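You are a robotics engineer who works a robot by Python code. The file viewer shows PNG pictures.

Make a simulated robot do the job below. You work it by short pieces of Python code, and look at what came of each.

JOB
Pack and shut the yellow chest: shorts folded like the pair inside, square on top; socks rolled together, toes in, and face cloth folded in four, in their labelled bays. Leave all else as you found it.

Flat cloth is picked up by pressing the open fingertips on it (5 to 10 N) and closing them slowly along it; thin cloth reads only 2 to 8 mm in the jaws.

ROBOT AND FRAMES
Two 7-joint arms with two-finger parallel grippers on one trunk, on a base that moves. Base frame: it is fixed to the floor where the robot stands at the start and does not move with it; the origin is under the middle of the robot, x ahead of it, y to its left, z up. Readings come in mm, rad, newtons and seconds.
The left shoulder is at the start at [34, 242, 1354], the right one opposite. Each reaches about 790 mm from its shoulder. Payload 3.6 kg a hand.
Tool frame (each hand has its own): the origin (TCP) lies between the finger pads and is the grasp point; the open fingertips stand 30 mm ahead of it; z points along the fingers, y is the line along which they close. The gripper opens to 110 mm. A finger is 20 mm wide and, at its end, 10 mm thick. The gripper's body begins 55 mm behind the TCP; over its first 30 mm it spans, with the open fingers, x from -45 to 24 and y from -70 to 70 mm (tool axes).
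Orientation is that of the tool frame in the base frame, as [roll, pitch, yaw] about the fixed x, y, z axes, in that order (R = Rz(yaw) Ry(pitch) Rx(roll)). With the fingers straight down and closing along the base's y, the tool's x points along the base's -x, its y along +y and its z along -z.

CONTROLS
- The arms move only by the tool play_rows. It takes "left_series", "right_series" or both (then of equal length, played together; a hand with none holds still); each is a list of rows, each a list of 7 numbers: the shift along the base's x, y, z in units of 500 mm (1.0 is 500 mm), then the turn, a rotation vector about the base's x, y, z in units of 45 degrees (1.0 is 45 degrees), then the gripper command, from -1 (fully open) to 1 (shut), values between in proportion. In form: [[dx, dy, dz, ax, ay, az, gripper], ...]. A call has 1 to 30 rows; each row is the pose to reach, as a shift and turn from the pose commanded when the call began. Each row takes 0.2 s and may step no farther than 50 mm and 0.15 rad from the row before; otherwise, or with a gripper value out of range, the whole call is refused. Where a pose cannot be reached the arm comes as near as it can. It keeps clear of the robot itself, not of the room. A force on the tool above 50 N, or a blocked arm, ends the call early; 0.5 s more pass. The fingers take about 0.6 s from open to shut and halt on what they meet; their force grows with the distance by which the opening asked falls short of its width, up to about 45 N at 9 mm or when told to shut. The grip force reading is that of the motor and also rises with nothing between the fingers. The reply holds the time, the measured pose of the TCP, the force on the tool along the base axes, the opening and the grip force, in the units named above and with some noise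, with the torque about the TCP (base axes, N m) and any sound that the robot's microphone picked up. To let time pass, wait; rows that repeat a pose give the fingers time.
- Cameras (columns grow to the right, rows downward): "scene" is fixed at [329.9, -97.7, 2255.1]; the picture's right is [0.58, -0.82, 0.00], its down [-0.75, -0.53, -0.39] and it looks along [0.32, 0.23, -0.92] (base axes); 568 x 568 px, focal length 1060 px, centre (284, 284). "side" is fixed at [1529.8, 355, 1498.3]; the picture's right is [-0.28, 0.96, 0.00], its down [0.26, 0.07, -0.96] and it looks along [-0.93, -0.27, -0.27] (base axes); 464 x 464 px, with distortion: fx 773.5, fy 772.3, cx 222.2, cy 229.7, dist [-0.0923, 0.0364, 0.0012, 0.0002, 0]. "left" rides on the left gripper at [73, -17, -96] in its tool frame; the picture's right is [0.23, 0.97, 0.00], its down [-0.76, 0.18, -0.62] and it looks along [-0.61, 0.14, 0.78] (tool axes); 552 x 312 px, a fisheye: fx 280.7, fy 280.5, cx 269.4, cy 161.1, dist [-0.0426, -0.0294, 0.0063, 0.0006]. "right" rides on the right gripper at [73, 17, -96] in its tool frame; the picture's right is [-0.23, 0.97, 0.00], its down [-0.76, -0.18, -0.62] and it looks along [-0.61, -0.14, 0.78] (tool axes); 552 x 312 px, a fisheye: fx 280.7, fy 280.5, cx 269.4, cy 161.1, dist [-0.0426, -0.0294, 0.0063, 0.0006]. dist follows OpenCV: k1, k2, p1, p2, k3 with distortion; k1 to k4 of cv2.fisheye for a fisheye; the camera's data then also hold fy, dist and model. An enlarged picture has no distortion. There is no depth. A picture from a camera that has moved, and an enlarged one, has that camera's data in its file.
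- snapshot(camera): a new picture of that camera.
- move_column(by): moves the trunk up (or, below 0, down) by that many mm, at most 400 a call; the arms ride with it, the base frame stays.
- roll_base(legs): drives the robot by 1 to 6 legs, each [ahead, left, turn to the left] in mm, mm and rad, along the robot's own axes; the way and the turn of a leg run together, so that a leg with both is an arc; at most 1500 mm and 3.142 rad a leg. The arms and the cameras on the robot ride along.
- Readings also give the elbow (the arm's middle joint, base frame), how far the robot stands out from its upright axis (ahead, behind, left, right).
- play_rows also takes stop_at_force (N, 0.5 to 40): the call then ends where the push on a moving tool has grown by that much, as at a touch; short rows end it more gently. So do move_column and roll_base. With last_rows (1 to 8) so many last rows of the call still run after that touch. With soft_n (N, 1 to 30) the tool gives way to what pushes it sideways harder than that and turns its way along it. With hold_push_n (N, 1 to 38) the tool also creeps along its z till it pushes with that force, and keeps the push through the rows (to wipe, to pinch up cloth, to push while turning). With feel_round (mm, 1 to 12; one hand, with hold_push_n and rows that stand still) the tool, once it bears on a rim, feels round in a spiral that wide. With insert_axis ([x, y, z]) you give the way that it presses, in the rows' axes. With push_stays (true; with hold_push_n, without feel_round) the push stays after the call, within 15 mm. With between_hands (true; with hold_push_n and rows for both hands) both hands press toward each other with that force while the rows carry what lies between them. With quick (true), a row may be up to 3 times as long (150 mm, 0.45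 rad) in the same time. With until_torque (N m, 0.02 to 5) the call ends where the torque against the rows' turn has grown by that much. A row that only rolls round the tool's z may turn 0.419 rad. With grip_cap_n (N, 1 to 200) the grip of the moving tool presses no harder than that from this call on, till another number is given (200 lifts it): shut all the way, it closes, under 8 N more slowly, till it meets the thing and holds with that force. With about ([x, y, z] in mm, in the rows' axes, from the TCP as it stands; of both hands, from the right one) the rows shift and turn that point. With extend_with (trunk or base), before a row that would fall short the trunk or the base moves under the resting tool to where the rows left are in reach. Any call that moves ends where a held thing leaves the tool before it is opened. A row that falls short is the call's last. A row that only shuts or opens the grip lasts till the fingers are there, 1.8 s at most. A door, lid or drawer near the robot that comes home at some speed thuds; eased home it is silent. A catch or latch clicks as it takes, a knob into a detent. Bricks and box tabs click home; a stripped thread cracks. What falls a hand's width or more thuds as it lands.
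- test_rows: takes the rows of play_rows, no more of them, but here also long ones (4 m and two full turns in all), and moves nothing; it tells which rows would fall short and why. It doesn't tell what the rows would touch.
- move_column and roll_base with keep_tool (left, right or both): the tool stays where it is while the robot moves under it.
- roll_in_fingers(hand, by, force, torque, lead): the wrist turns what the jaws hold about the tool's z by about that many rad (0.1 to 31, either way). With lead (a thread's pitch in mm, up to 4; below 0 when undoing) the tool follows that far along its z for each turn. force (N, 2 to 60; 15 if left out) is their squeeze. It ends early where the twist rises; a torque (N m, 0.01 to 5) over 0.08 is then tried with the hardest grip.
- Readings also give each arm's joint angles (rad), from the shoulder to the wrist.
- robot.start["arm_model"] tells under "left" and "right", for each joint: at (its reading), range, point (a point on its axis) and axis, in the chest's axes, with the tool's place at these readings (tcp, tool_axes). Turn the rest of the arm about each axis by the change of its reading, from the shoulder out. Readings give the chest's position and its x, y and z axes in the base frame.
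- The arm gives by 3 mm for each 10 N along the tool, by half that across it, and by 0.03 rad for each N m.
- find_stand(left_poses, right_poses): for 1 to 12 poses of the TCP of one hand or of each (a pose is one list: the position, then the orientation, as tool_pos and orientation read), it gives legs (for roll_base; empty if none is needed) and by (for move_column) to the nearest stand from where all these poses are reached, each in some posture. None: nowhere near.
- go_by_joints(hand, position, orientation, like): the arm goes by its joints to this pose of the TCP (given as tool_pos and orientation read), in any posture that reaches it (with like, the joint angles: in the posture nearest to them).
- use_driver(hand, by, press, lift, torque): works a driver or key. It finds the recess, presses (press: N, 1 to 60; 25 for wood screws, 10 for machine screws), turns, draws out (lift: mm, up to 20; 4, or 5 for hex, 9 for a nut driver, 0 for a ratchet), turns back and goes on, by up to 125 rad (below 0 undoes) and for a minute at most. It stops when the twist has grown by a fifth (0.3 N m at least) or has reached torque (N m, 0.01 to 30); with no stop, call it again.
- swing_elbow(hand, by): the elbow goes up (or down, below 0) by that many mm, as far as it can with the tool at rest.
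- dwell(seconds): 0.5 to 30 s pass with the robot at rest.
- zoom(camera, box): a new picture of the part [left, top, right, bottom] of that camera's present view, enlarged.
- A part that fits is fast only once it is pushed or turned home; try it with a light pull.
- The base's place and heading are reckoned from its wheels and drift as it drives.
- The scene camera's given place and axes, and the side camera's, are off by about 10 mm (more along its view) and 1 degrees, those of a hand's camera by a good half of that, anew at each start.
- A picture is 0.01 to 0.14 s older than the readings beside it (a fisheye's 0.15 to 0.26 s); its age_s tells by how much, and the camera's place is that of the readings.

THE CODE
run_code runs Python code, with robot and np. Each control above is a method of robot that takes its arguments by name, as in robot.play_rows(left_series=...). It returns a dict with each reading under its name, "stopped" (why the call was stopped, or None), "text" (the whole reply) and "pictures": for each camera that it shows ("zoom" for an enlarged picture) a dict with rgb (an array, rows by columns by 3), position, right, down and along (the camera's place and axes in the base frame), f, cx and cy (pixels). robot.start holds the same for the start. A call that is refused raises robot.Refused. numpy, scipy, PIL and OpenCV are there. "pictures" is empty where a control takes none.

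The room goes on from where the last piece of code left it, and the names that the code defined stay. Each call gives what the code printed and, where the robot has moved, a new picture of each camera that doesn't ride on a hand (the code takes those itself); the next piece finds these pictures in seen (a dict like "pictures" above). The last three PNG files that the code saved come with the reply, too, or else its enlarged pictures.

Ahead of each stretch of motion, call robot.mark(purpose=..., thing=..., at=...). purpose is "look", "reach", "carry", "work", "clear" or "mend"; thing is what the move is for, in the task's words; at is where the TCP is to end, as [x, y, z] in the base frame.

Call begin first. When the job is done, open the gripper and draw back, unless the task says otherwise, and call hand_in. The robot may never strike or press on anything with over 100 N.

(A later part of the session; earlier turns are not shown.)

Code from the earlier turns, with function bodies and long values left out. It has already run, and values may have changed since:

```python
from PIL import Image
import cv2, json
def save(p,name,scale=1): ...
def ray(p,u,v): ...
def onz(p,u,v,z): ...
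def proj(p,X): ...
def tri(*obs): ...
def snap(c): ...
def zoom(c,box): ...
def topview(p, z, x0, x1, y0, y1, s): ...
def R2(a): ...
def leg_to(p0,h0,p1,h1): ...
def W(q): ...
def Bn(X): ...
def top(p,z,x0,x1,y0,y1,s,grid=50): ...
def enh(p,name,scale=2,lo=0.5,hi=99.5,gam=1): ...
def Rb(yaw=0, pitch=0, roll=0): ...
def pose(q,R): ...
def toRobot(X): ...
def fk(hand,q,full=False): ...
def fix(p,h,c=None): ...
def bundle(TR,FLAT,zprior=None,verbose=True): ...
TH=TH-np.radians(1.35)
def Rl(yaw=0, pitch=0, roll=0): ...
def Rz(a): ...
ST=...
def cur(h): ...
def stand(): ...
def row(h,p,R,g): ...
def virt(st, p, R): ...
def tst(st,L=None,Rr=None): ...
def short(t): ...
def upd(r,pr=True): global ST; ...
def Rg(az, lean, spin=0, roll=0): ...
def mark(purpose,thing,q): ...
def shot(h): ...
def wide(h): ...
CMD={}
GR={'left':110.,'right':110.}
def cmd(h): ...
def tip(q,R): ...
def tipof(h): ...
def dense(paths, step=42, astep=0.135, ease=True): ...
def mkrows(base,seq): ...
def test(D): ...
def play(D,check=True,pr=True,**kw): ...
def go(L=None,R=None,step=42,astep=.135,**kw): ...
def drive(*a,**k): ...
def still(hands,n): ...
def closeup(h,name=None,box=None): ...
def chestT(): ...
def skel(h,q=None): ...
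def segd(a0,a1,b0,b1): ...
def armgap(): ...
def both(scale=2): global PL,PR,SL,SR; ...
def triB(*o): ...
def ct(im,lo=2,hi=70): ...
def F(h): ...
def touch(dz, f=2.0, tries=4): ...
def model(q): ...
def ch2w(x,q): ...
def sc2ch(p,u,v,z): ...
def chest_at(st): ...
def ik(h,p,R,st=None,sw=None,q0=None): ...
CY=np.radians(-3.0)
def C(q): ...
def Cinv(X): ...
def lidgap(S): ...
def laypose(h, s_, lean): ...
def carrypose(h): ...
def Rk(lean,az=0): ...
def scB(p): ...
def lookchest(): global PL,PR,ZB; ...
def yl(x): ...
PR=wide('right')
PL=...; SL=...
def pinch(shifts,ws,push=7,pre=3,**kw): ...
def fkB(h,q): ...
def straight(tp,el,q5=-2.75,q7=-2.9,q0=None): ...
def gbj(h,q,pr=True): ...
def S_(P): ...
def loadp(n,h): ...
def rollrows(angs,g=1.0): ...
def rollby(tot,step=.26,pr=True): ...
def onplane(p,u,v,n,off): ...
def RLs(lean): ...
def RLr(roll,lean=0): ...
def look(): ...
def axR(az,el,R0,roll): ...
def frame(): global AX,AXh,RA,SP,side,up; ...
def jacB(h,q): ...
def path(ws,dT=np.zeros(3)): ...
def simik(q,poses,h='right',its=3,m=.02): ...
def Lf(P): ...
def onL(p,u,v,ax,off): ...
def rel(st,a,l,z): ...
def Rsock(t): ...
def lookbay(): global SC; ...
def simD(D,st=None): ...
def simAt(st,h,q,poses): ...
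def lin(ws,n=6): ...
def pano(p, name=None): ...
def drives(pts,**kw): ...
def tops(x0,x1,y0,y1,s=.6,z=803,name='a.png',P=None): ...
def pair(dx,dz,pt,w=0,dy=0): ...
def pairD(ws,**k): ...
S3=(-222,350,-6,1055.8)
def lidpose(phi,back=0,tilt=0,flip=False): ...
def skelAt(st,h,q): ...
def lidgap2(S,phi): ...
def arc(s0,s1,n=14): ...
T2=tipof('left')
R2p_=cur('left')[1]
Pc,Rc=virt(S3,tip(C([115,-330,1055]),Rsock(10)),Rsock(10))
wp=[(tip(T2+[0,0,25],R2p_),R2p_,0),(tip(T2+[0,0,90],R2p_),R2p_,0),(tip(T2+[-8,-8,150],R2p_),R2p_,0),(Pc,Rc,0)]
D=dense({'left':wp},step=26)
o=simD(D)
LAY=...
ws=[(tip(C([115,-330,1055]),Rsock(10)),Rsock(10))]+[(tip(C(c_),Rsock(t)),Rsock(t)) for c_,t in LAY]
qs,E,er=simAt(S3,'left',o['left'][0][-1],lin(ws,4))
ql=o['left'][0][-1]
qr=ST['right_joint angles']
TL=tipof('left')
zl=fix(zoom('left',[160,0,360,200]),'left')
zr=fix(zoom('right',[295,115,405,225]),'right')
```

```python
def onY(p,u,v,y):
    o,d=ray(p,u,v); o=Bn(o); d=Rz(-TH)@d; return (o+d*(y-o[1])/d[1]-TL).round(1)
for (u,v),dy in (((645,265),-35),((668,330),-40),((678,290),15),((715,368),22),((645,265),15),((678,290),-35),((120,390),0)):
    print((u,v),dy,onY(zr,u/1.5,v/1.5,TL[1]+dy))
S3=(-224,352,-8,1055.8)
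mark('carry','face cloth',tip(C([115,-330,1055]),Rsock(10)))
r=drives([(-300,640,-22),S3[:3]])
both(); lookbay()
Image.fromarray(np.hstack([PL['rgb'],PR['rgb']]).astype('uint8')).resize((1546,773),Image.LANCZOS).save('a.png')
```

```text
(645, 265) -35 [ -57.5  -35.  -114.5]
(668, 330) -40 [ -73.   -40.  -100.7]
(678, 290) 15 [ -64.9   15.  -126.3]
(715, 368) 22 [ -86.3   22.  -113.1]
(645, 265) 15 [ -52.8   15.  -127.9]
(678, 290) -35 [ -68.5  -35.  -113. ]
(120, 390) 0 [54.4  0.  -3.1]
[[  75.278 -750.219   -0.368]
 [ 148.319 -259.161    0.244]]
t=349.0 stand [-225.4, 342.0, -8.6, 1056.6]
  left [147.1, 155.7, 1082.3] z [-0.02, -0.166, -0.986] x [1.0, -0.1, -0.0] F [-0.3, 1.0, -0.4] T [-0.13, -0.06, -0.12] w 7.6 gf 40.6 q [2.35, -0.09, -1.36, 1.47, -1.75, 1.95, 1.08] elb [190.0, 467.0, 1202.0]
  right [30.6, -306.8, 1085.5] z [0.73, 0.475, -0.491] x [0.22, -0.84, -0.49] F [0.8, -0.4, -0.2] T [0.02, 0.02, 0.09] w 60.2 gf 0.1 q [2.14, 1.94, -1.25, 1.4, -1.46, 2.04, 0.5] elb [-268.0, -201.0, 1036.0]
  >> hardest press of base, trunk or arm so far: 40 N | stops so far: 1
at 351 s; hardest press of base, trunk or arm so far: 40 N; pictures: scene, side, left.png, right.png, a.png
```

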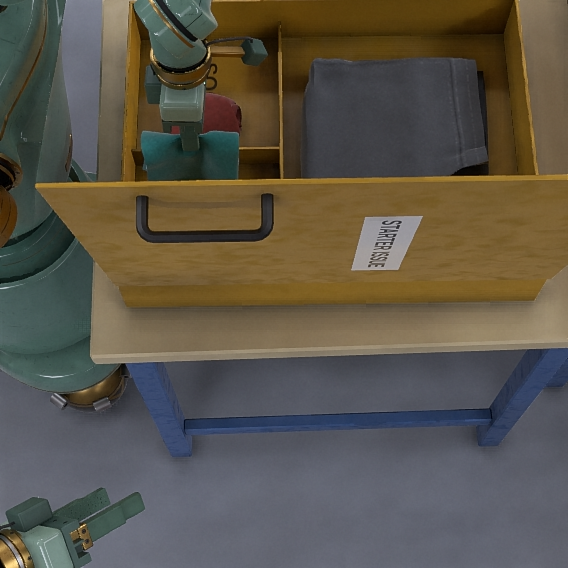

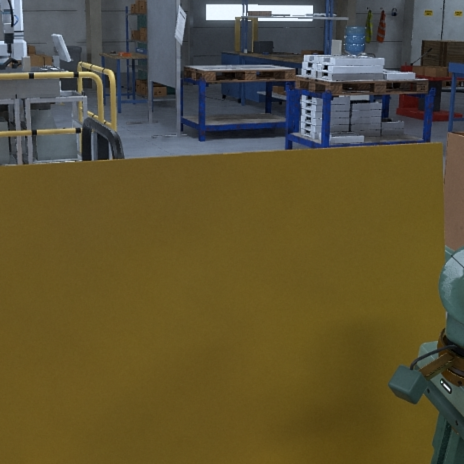

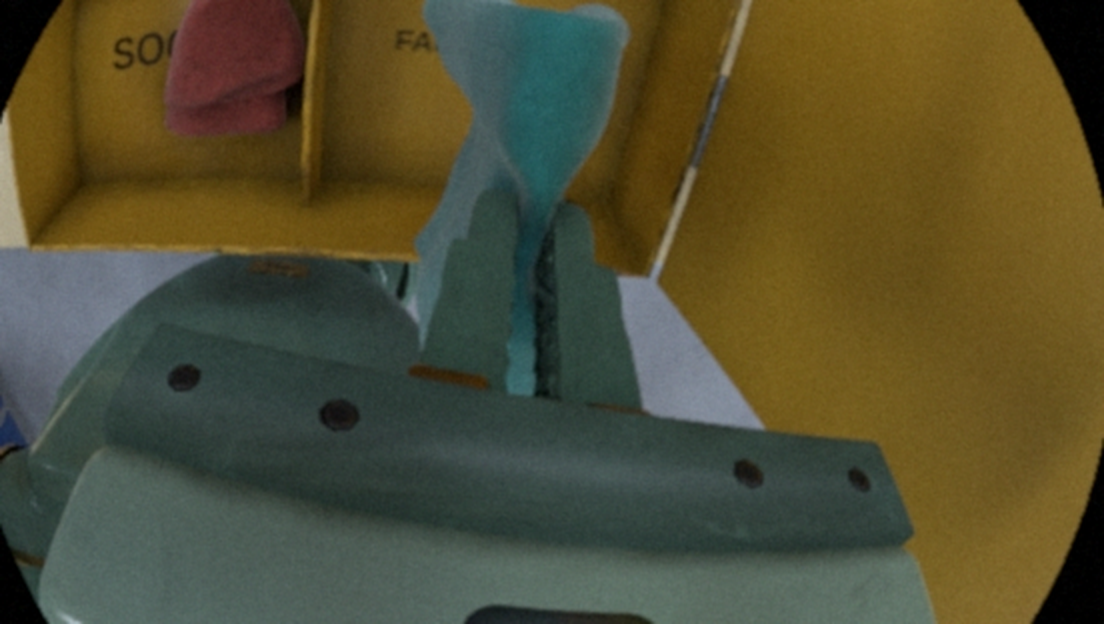

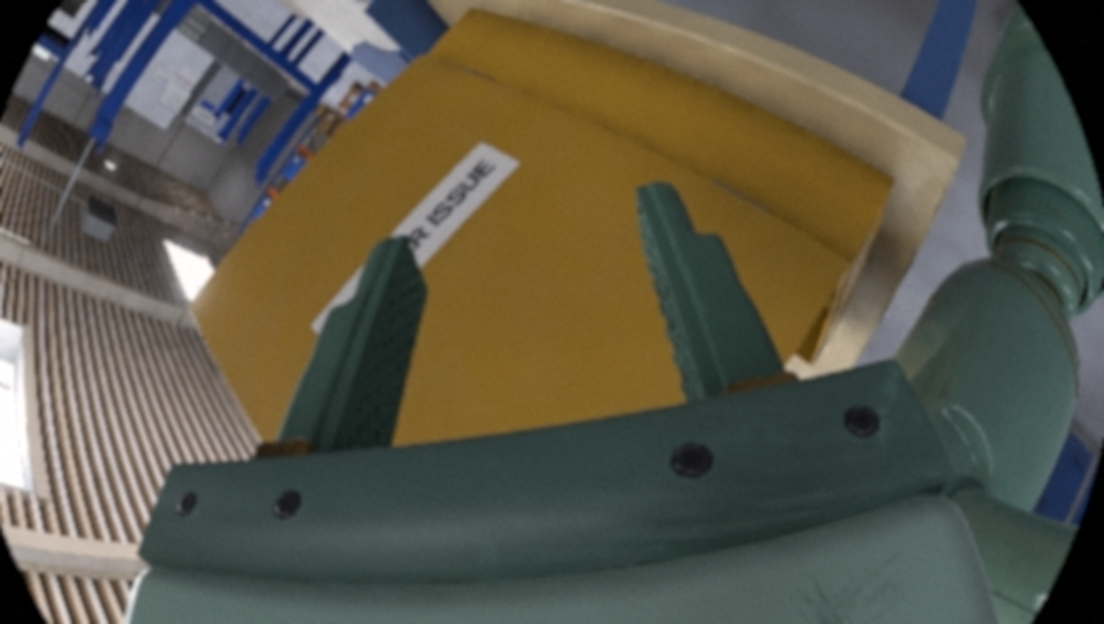

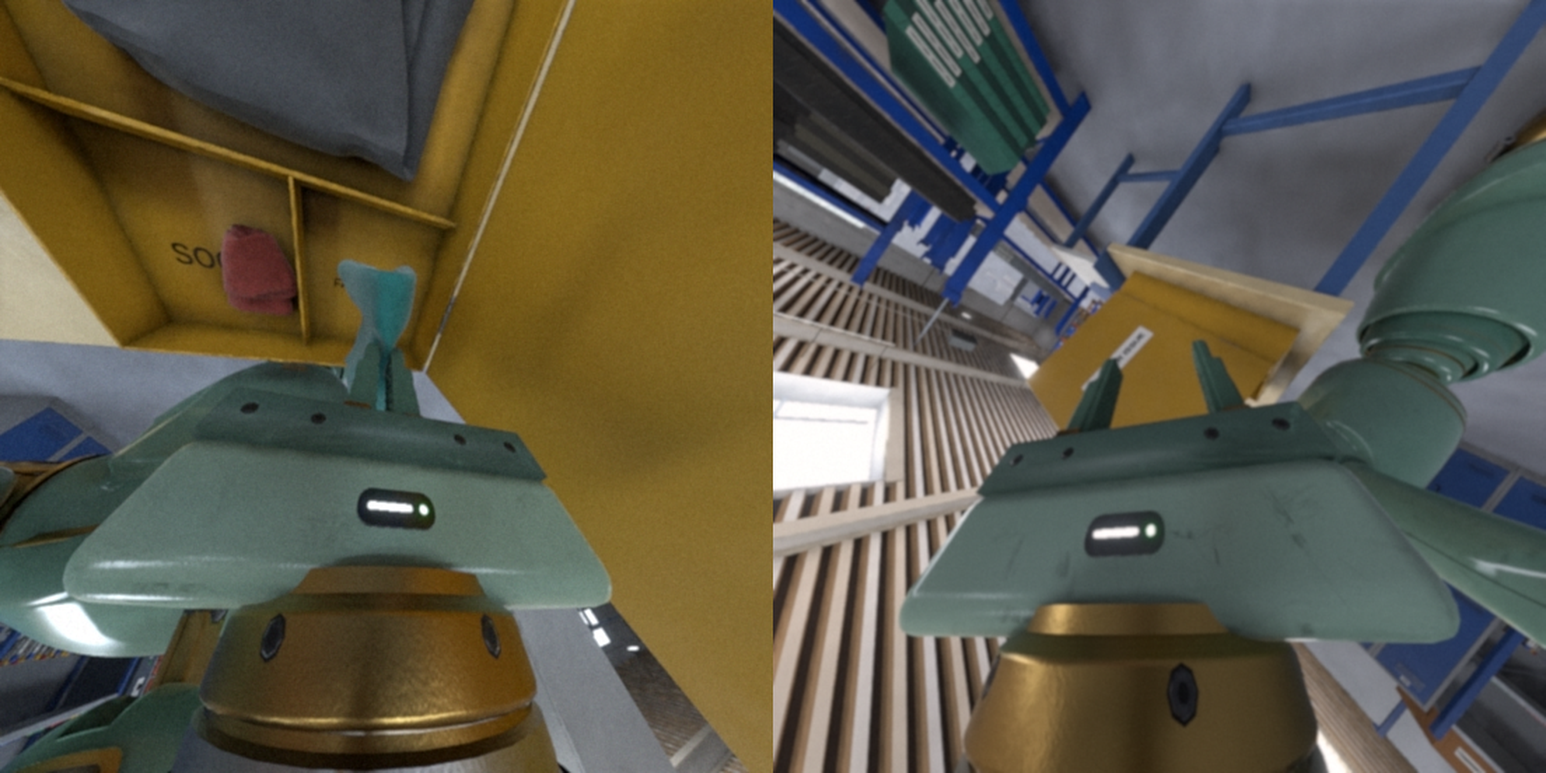

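```python
k=552/773
for nm,p,(u,v),z_ in (('mid front',SL,(152.5,101.5),856),('front-left',SL,(14,123.5),904),('front-right',SL,(325,138),904),('hinge',SL,(368,2),904),('junction',PL,(292*k,176*k),856),('cross right',PL,(455*k,225*k),856),('floor right front',SL,(307,104),807),('floor right far',PL,(441*k,228*k),807),('lid edge',SL,(382,214),1000)):
    print(nm,Cinv(Bn(onz(p,u,v,z_))).round(1))
print(Cinv(tipof('left')))
```

```text
mid front [   7.1 -254.5  856. ]
front-left [  4.3 -33.5 904. ]
front-right [  -3.8 -478.5  904. ]
hinge [ 178.9 -478.9  904. ]
junction [ 217.5 -259.5  856. ]
cross right [ 217.  -472.3  856. ]
floor right front [  -5.1 -482.6  807. ]
floor right far [ 214.9 -472.6  807. ]
lid edge [ -47.4 -542.3 1000. ]
[ 106.2037461 -354.2074386 1052.7205609]
at 351 s; hardest press of base, trunk or arm so far: 40 N; pictures: none, as the robot has not moved
```

```python
CO=np.array([-6,-23,0.])
LAY=[((122,-368,1000),18),((122,-385,957),25),((122,-434,945),28),((122,-418,932),28),((122,-385,921),27),((122,-348,901),26),((122,-314,874),24),((122,-287,846),22),((122,-281,822),20)]
wp=[(tip(C(np.array(c_)+CO),Rsock(t)),Rsock(t),0) for c_,t in LAY]
D=dense({'left':wp},step=17); o=simD(D); print(len(D['left']),o['left'][0][:,1].min(),test(D))
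```

```text
left end q [ 1.82  0.22 -1.61  2.03 -2.16  1.44  1.52] elbow [ 246.  553. 1038.] min elbow z 1038.0 err 0.0
armgap 293 lidgap -21
23 -0.1891899304053895 every row is in reach
at 351 s; hardest press of base, trunk or arm so far: 40 N; pictures: scene, side
```

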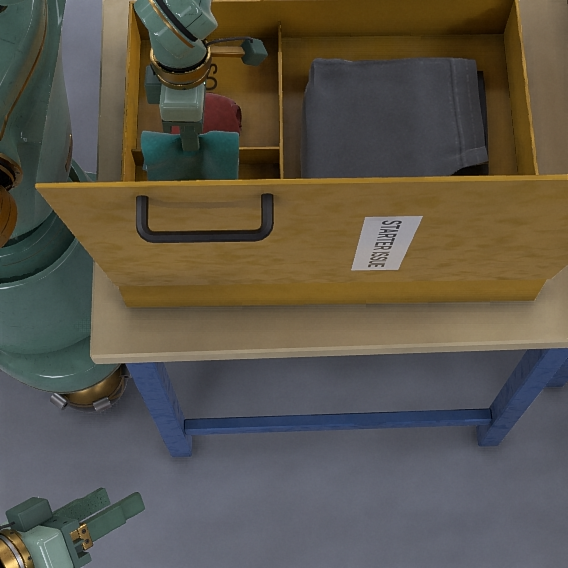

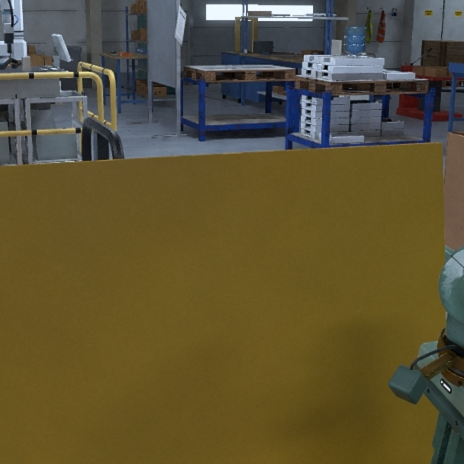

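```python
mark('carry','face cloth',wp[-1][0])
r=play(dense({'left':wp[:2]},step=22)); both()
Image.fromarray(PL['rgb'].astype('uint8')).resize((1104,1104),Image.LANCZOS).save('a.png')
```

```text
t=352.3 stand [-225.6, 342.5, -8.6, 1056.6]
  left [153.7, 110.3, 984.7] z [-0.022, -0.42, -0.907] x [1.0, -0.05, 0.0] F [-1.4, 0.9, -0.7] T [-0.03, -0.19, 0.06] w 7.3 gf 40.2 q [2.03, -0.07, -1.39, 1.67, -1.96, 1.55, 1.42] elb [226.0, 468.0, 1109.0]
  right [29.9, -305.5, 1086.4] z [0.732, 0.473, -0.489] x [0.22, -0.84, -0.49] F [1.1, -0.0, -0.2] T [0.01, 0.06, 0.1] w 60.2 gf 0.0 q [2.14, 1.94, -1.25, 1.4, -1.46, 2.04, 0.5] elb [-269.0, -201.0, 1036.0]
  >> left joints allow a turn about the tool's z of: [4.363, -2.094] | hardest press of base, trunk or arm so far: 40 N | stops so far: 1
at 353 s; hardest press of base, trunk or arm so far: 40 N; pictures: scene, side, left.png, right.png, a.png
```

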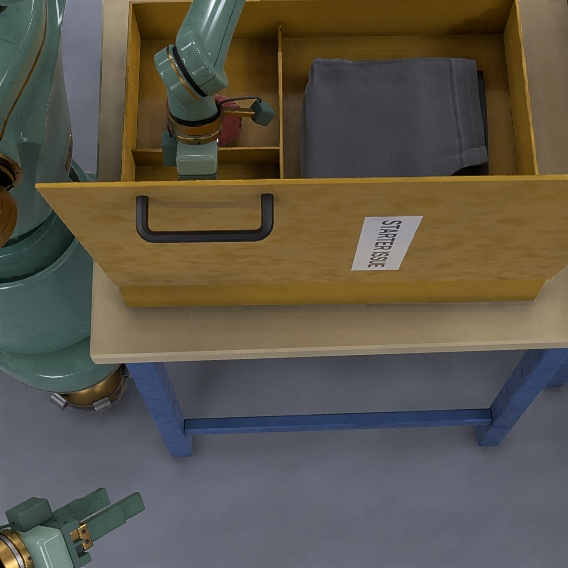

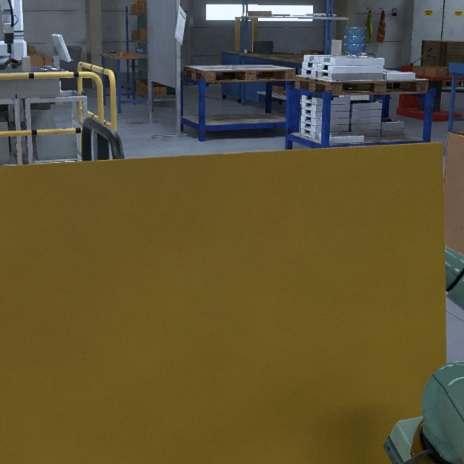

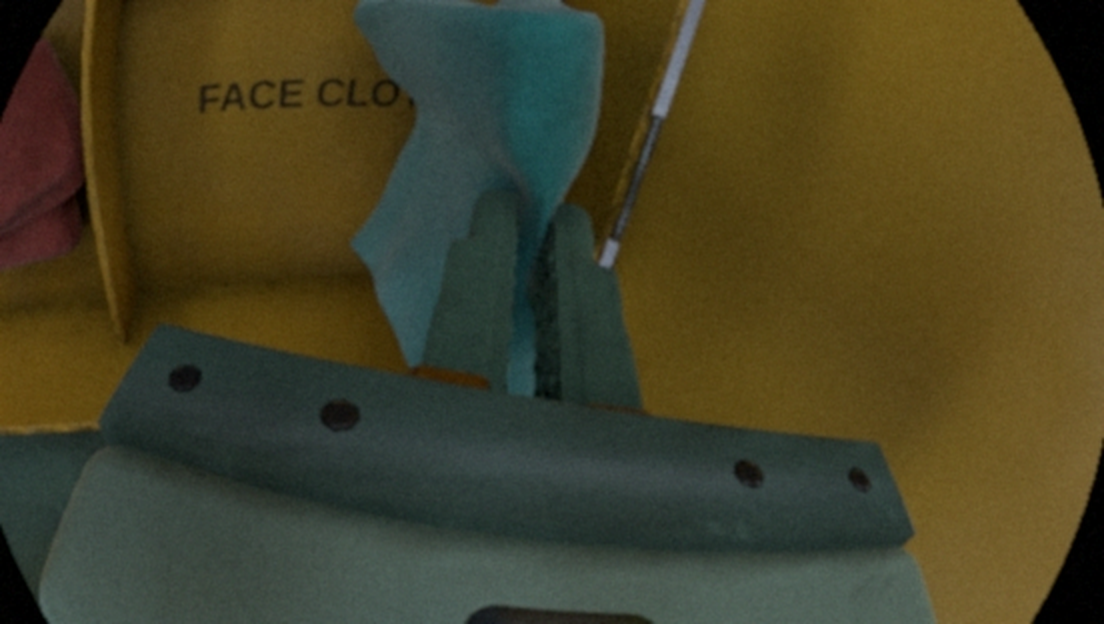

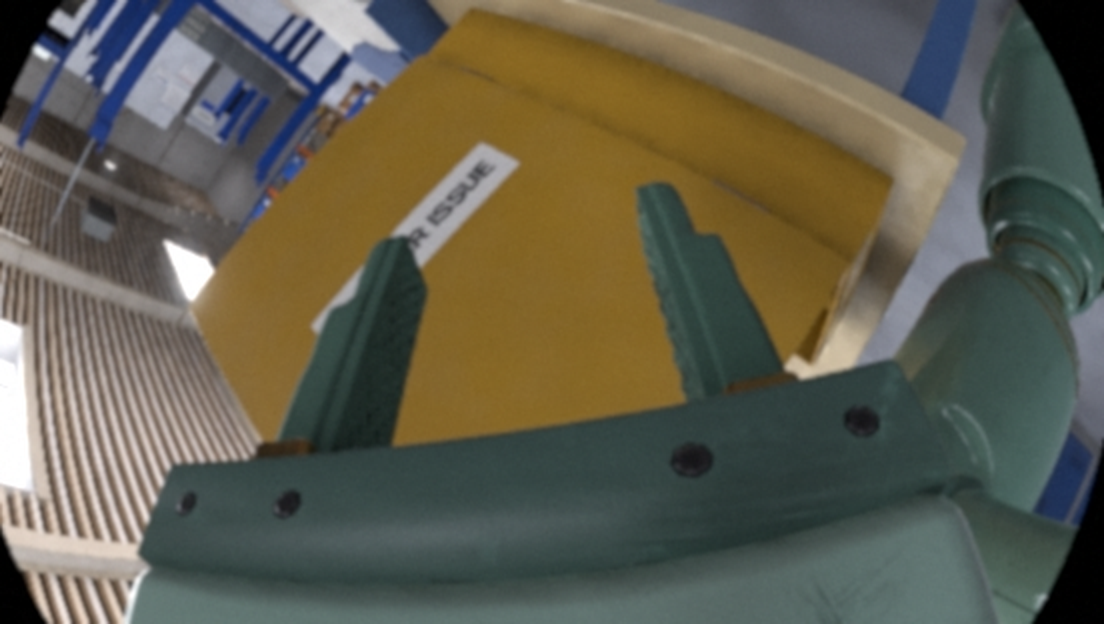

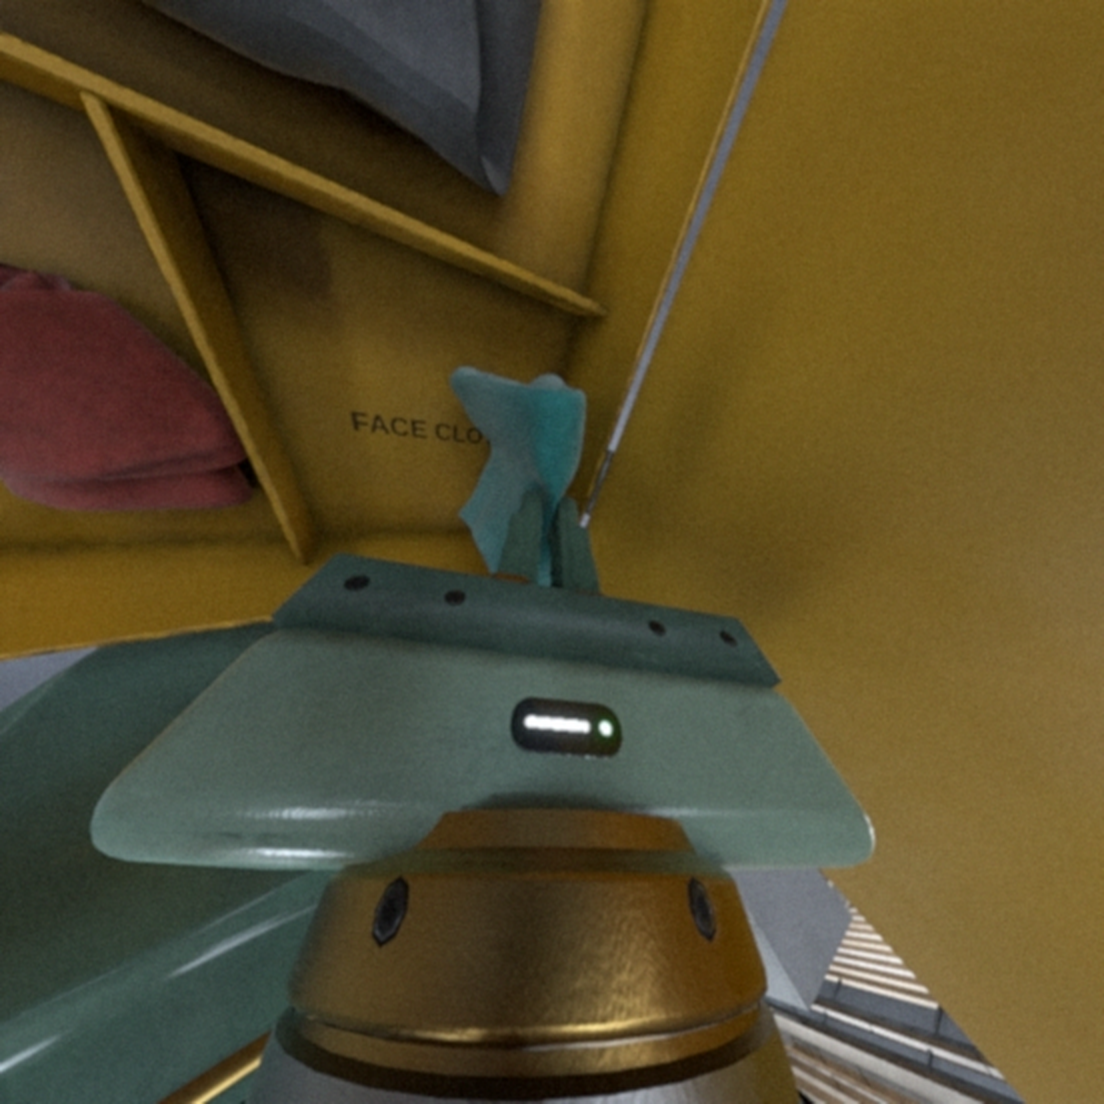

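```python
for nm,p,(u,v),z_ in (('mid front',SL,(61,172),856),('rim inner',SL,(341,2),904),('rim inner2',SL,(300,125),904),('junction',PL,(44,47),856),('cross right',PL,(303,156),856),('floor corner',PL,(287,175),807),('lead far',SL,(178,7),850),('lead near',SL,(176,122),835),('lead waist',SL,(208,60),838)):
    print(nm,(Cinv(Bn(onz(p,u,v,z_)))-CO).round(1))
print(Cinv(tipof('left'))-CO)
```

```text
mid front [  12.2 -234.   856. ]
rim inner [ 189.7 -455.4  904. ]
rim inner2 [  78.  -454.3  904. ]
junction [ 221.9 -235.   856. ]
cross right [ 223. -454.  856.]
floor corner [ 198.2 -462.3  807. ]
lead far [ 159.5 -349.   850. ]
lead near [  43.1 -360.9  835. ]
lead waist [ 109.5 -384.9  838. ]
[ 121.49350477 -383.78944272  957.48875119]
at 353 s; hardest press of base, trunk or arm so far: 40 N; pictures: none, as the robot has not moved
```

```python
LAY=[((124,-432,944),28),((124,-418,931),28),((124,-385,921),27),((124,-348,905),26),((124,-312,880),24),((124,-284,848),22),((124,-281,823),20)]
wp=[(tip(C(np.array(c_)+CO),Rsock(t)),Rsock(t),0) for c_,t in LAY]
D=dense({'left':wp},step=16)
r=play(D); both()
Image.fromarray(PL['rgb'].astype('uint8')).resize((1104,1104),Image.LANCZOS).save('a.png')
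def topC(p,z,x0,x1,y0,y1,s,off=None):
    # top view in chest axes
    off=CO if off is None else off
    xs=np.arange(x1,x0,-s); ys=np.arange(y1,y0,-s)
    G=np.stack([*np.meshgrid(xs,ys,indexing='ij'),np.full((len(xs),len(ys)),float(z))],-1)+off
    uv=proj(p,W(C(G.reshape(-1,3)).reshape(G.shape))).astype('float32')
    im=cv2.remap(np.asarray(p['rgb']).astype('uint8'),uv[...,0],uv[...,1],cv2.INTER_CUBIC)
    for x in np.arange(np.ceil(x0/25)*25,x1,25): cv2.putText(im,'-%d'%x if 0 else str(int(x))+' -',(2,int((x1-x)/s)+4),0,.4,(255,255,255),1)
    for y in np.arange(np.ceil(y0/25)*25,y1,25): cv2.putText(im,'|'+str(int(y)),(int((y1-y)/s)-2,12),0,.4,(255,255,255),1)
    return im
try: Image.fromarray(topC(PL,822,-10,240,-470,-220,.3)).save('right.png')
except Exception as e: print(e)
```

```text
t=356.8 stand [-225.6, 342.5, -8.6, 1056.8]
  left [160.3, 212.5, 853.3] z [-0.013, -0.342, -0.94] x [1.0, -0.05, 0.0] F [-1.7, 3.0, 3.0] T [-0.26, -0.15, 0.01] w 7.3 gf 39.9 q [1.83, 0.22, -1.61, 2.03, -2.16, 1.44, 1.52] elb [246.0, 555.0, 1041.0]
  right [29.7, -305.0, 1086.7] z [0.732, 0.473, -0.489] x [0.22, -0.84, -0.49] F [1.0, -0.3, -0.1] T [0.04, 0.05, 0.12] w 60.2 gf 0.0 q [2.14, 1.94, -1.25, 1.4, -1.46, 2.04, 0.5] elb [-269.0, -201.0, 1036.0]
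  >> left joints allow a turn about the tool's z of: [4.712, -1.92] | hardest press of base, trunk or arm so far: 40 N | stops so far: 1
matmul: Input operand 1 has a mismatch in its core dimension 0, with gufunc signature (n?,k),(k,m?)->(n?,m?) (size 695556 is different from 3)
at 357 s; hardest press of base, trunk or arm so far: 40 N; pictures: scene, side, left.png, right.png, a.png
```

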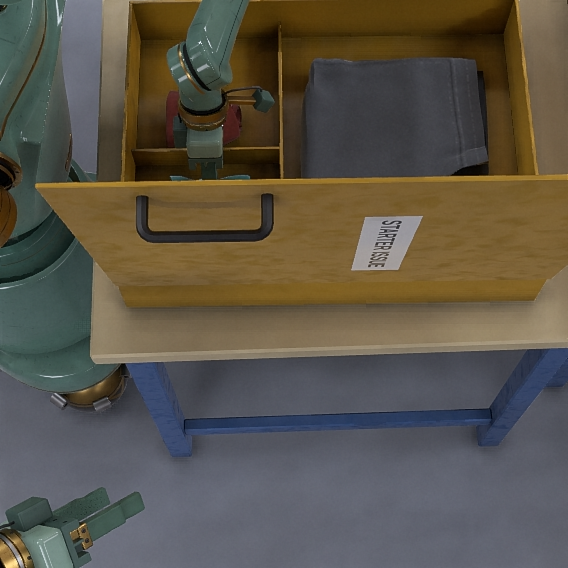

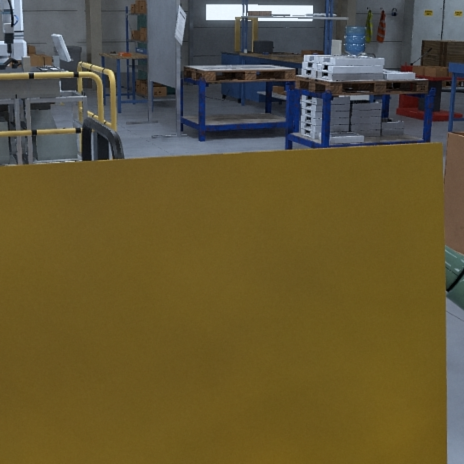

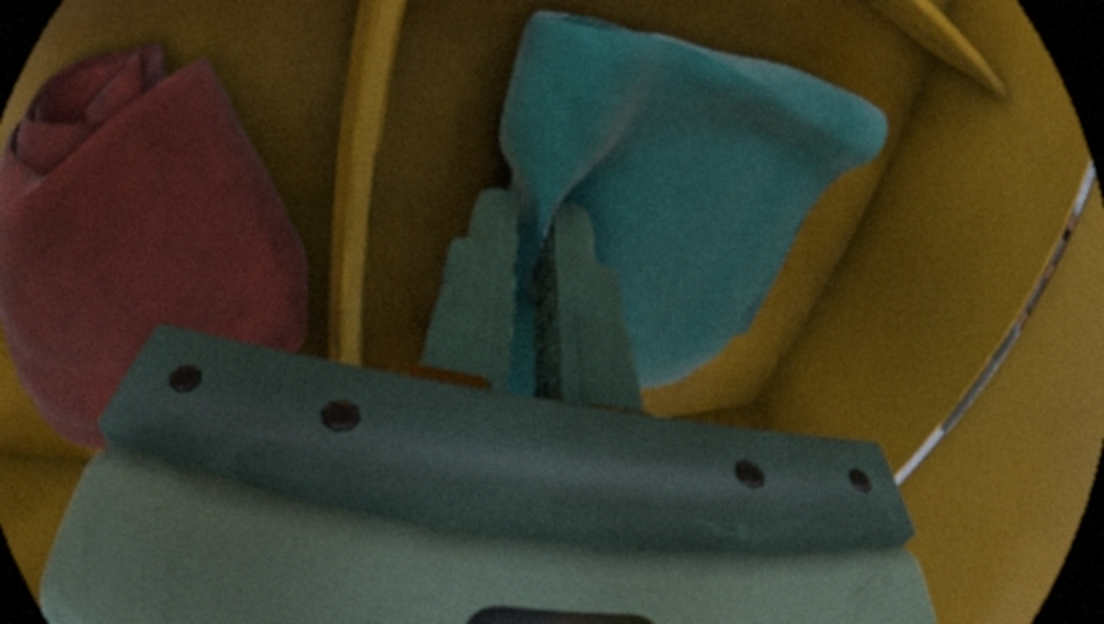

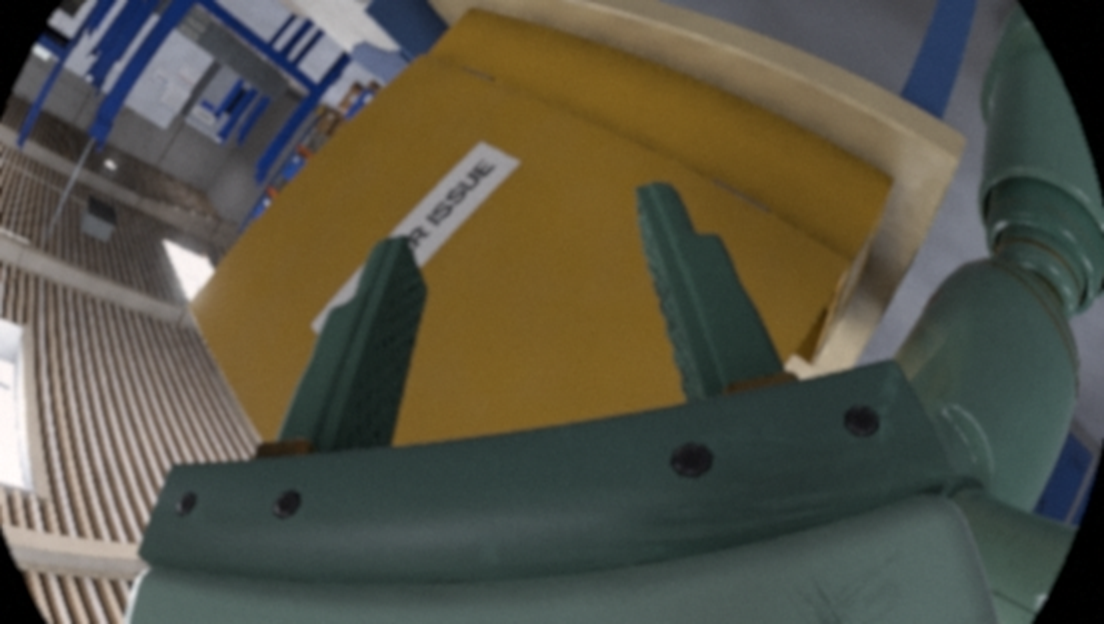

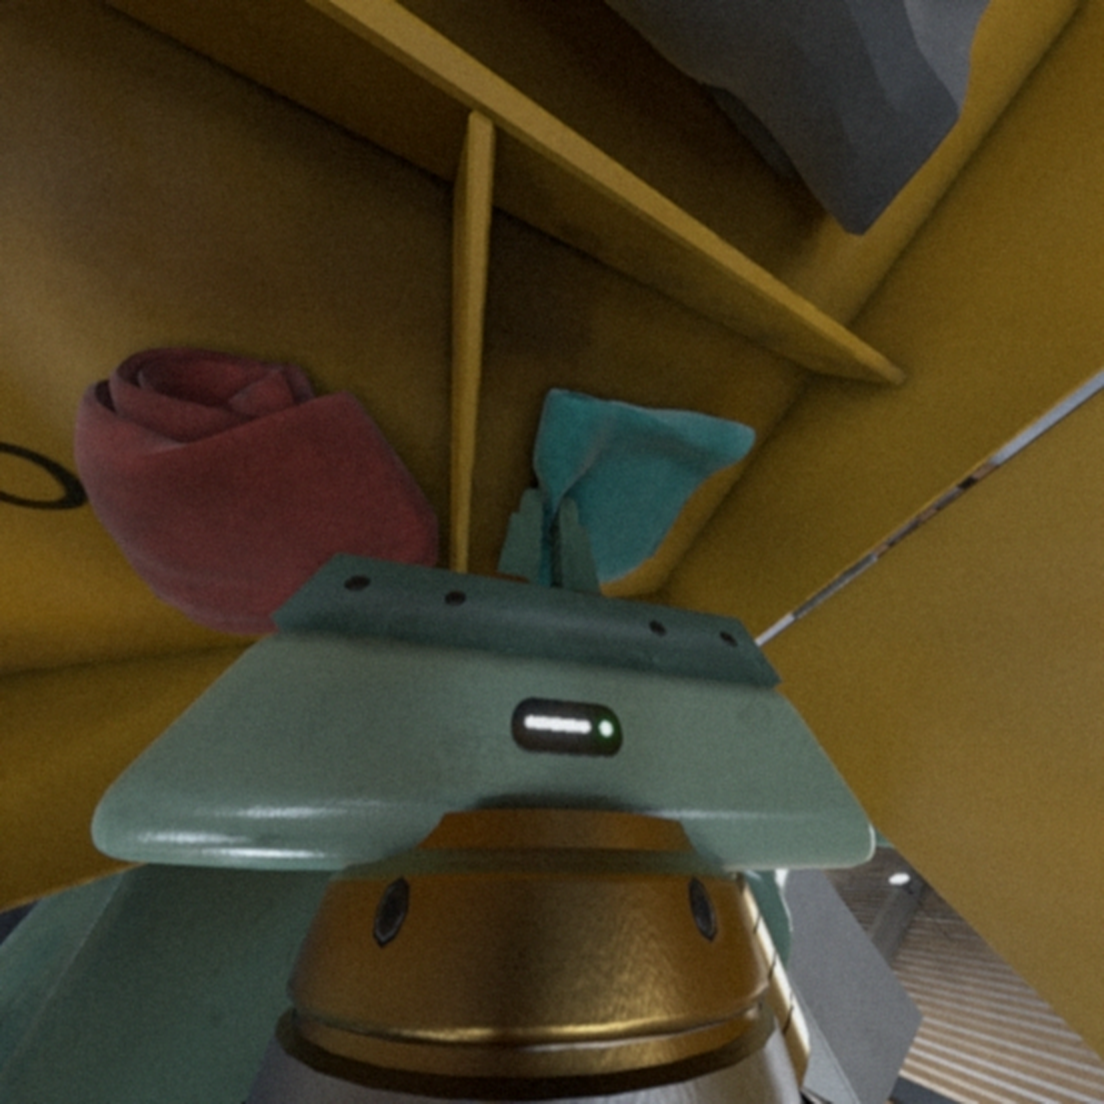

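```python
def CC(G): G=np.asarray(G,float); return G@Rz(CY).T+C([0,0,0])
print(CC([100,-200,800]),C([100,-200,800]))
def topC(p,z,x0,x1,y0,y1,s,off=None):
    off=CO if off is None else off
    xs=np.arange(x1,x0,-s); ys=np.arange(y1,y0,-s)
    G=np.stack([*np.meshgrid(xs,ys,indexing='ij'),np.full((len(xs),len(ys)),float(z))],-1)+off
    uv=proj(p,W(CC(G))).astype('float32')
    im=cv2.remap(np.asarray(p['rgb']).astype('uint8'),uv[...,0],uv[...,1],cv2.INTER_CUBIC)
    for x in np.arange(np.ceil(x0/25)*25,x1,25): cv2.putText(im,str(int(x))+' -',(2,int((x1-x)/s)+4),0,.4,(255,255,255),1)
    for y in np.arange(np.ceil(y0/25)*25,y1,25): cv2.putText(im,'|'+str(int(y)),(int((y1-y)/s)-2,12),0,.4,(255,255,255),1)
    return im
zl=fix(zoom('left',[240,0,450,210]),'left')
Image.fromarray(ct(topC(zl,822,-10,240,-470,-220,.3),1,95)).save('a.png')
z2=fix(zoom('left',[305,125,395,215]),'left'); enh(z2,'b.png',1.5,gam=.8)
s=zoom('scene',[160,130,270,240]); enh(s,'c.png',1.5)
```

```text
[148.39576223 305.04049742 800.        ] [148.39576223 305.04049742 800.        ]
at 357 s; hardest press of base, trunk or arm so far: 40 N; pictures: a.png, b.png, c.png
```

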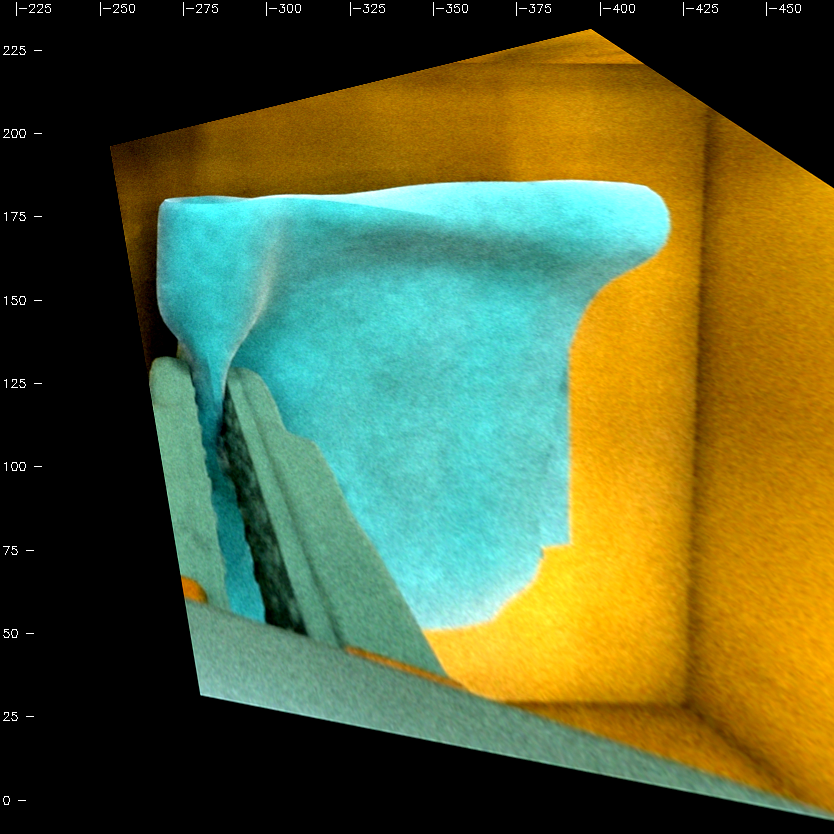

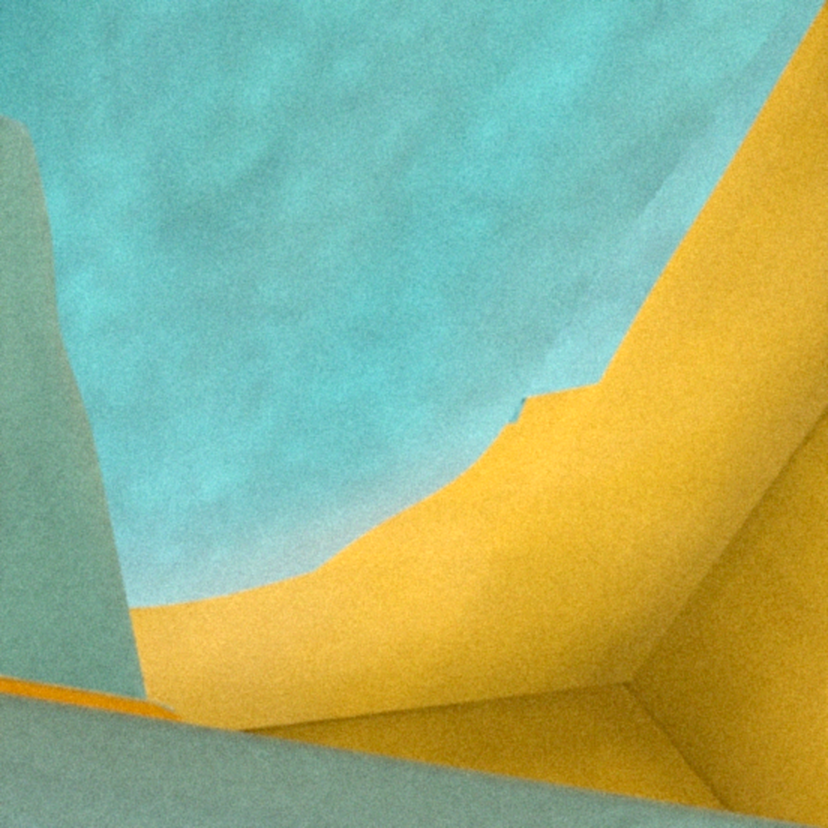

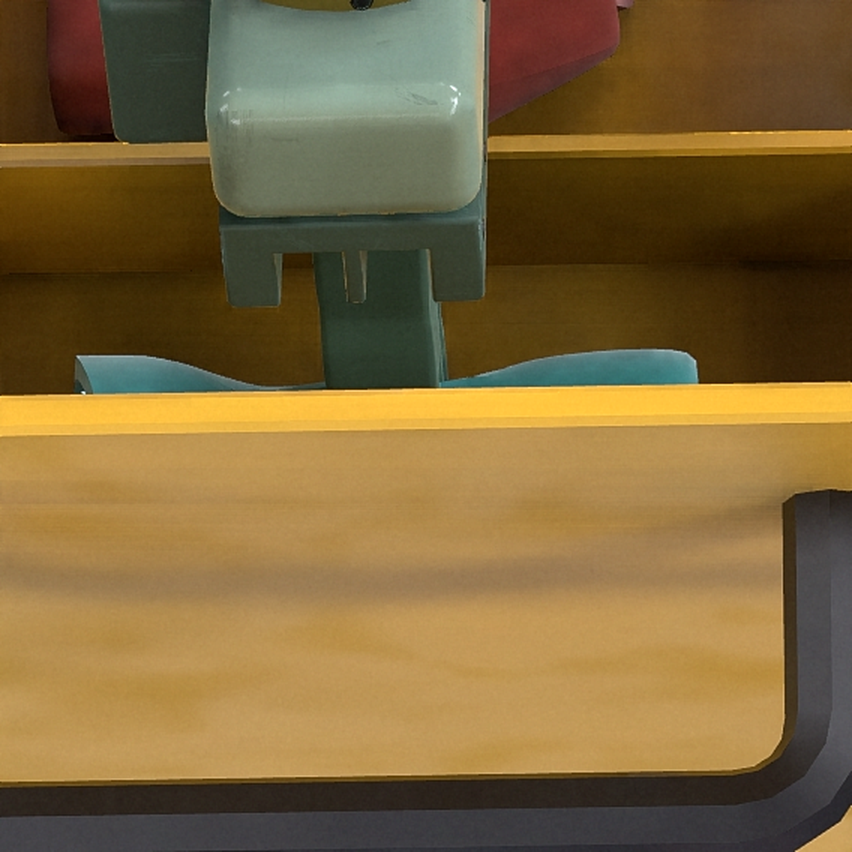

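```python
def LP(c_,t,w): return (tip(C(np.array(c_,float)+CO),Rsock(t)),Rsock(t),w)
rows=[LP((124,-281,824),20,16),LP((124,-281,827),20,26),LP((124,-280,833),20,30),LP((124,-278,842),19,32),LP((124,-278,853),17,36),LP((122,-282,867),14,44)]
sv=dict(CMD),dict(GR); CMD['left']=rows[-1][:2]; GR['left']=44
D2=dense({'left':[LP((105,-305,905),8,70),LP((70,-345,935),4,100)]},step=22); CMD.clear(); CMD.update(sv[0]); GR.update(sv[1])
D={'left':rows+D2['left']}; o=simD(D); print(o['left'][0][:,1].min())
mark('clear','face cloth',D['left'][-1][0])
ZF0=zl
r=play(D); both()
zl=fix(zoom('left',[140,0,420,200]),'left'); enh(zl,'b.png',1.6,gam=.85)
Image.fromarray(ct(topC(PL,822,-10,240,-470,-220,.3),1,95)).save('a.png')
```

```text
left end q [ 2.18 -0.21 -1.49  1.63 -1.86  1.82  1.38] elbow [ 199.  428. 1147.] min elbow z 1040.0 err 0.0
armgap 252 lidgap 53
-0.20851697674826264
t=359.9 stand [-225.6, 342.5, -8.6, 1056.6]
  left [102.4, 142.5, 965.7] z [-0.001, -0.072, -0.997] x [1.0, -0.05, 0.0] F [0.2, 1.2, 0.4] T [-0.14, 0.04, -0.01] w 100.4 gf 0.0 q [2.18, -0.21, -1.48, 1.64, -1.86, 1.82, 1.39] elb [200.0, 429.0, 1147.0]
  right [30.1, -305.4, 1086.3] z [0.733, 0.472, -0.49] x [0.22, -0.84, -0.49] F [1.2, -0.2, -0.4] T [0.03, 0.04, 0.11] w 60.2 gf 0.0 q [2.14, 1.94, -1.25, 1.4, -1.46, 2.04, 0.5] elb [-269.0, -201.0, 1036.0]
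  >> left joints allow a turn about the tool's z of: [4.363, -2.094] | hardest press of base, trunk or arm so far: 40 N | stops so far: 1
at 360 s; hardest press of base, trunk or arm so far: 40 N; pictures: scene, side, right.png, b.png, a.png
```

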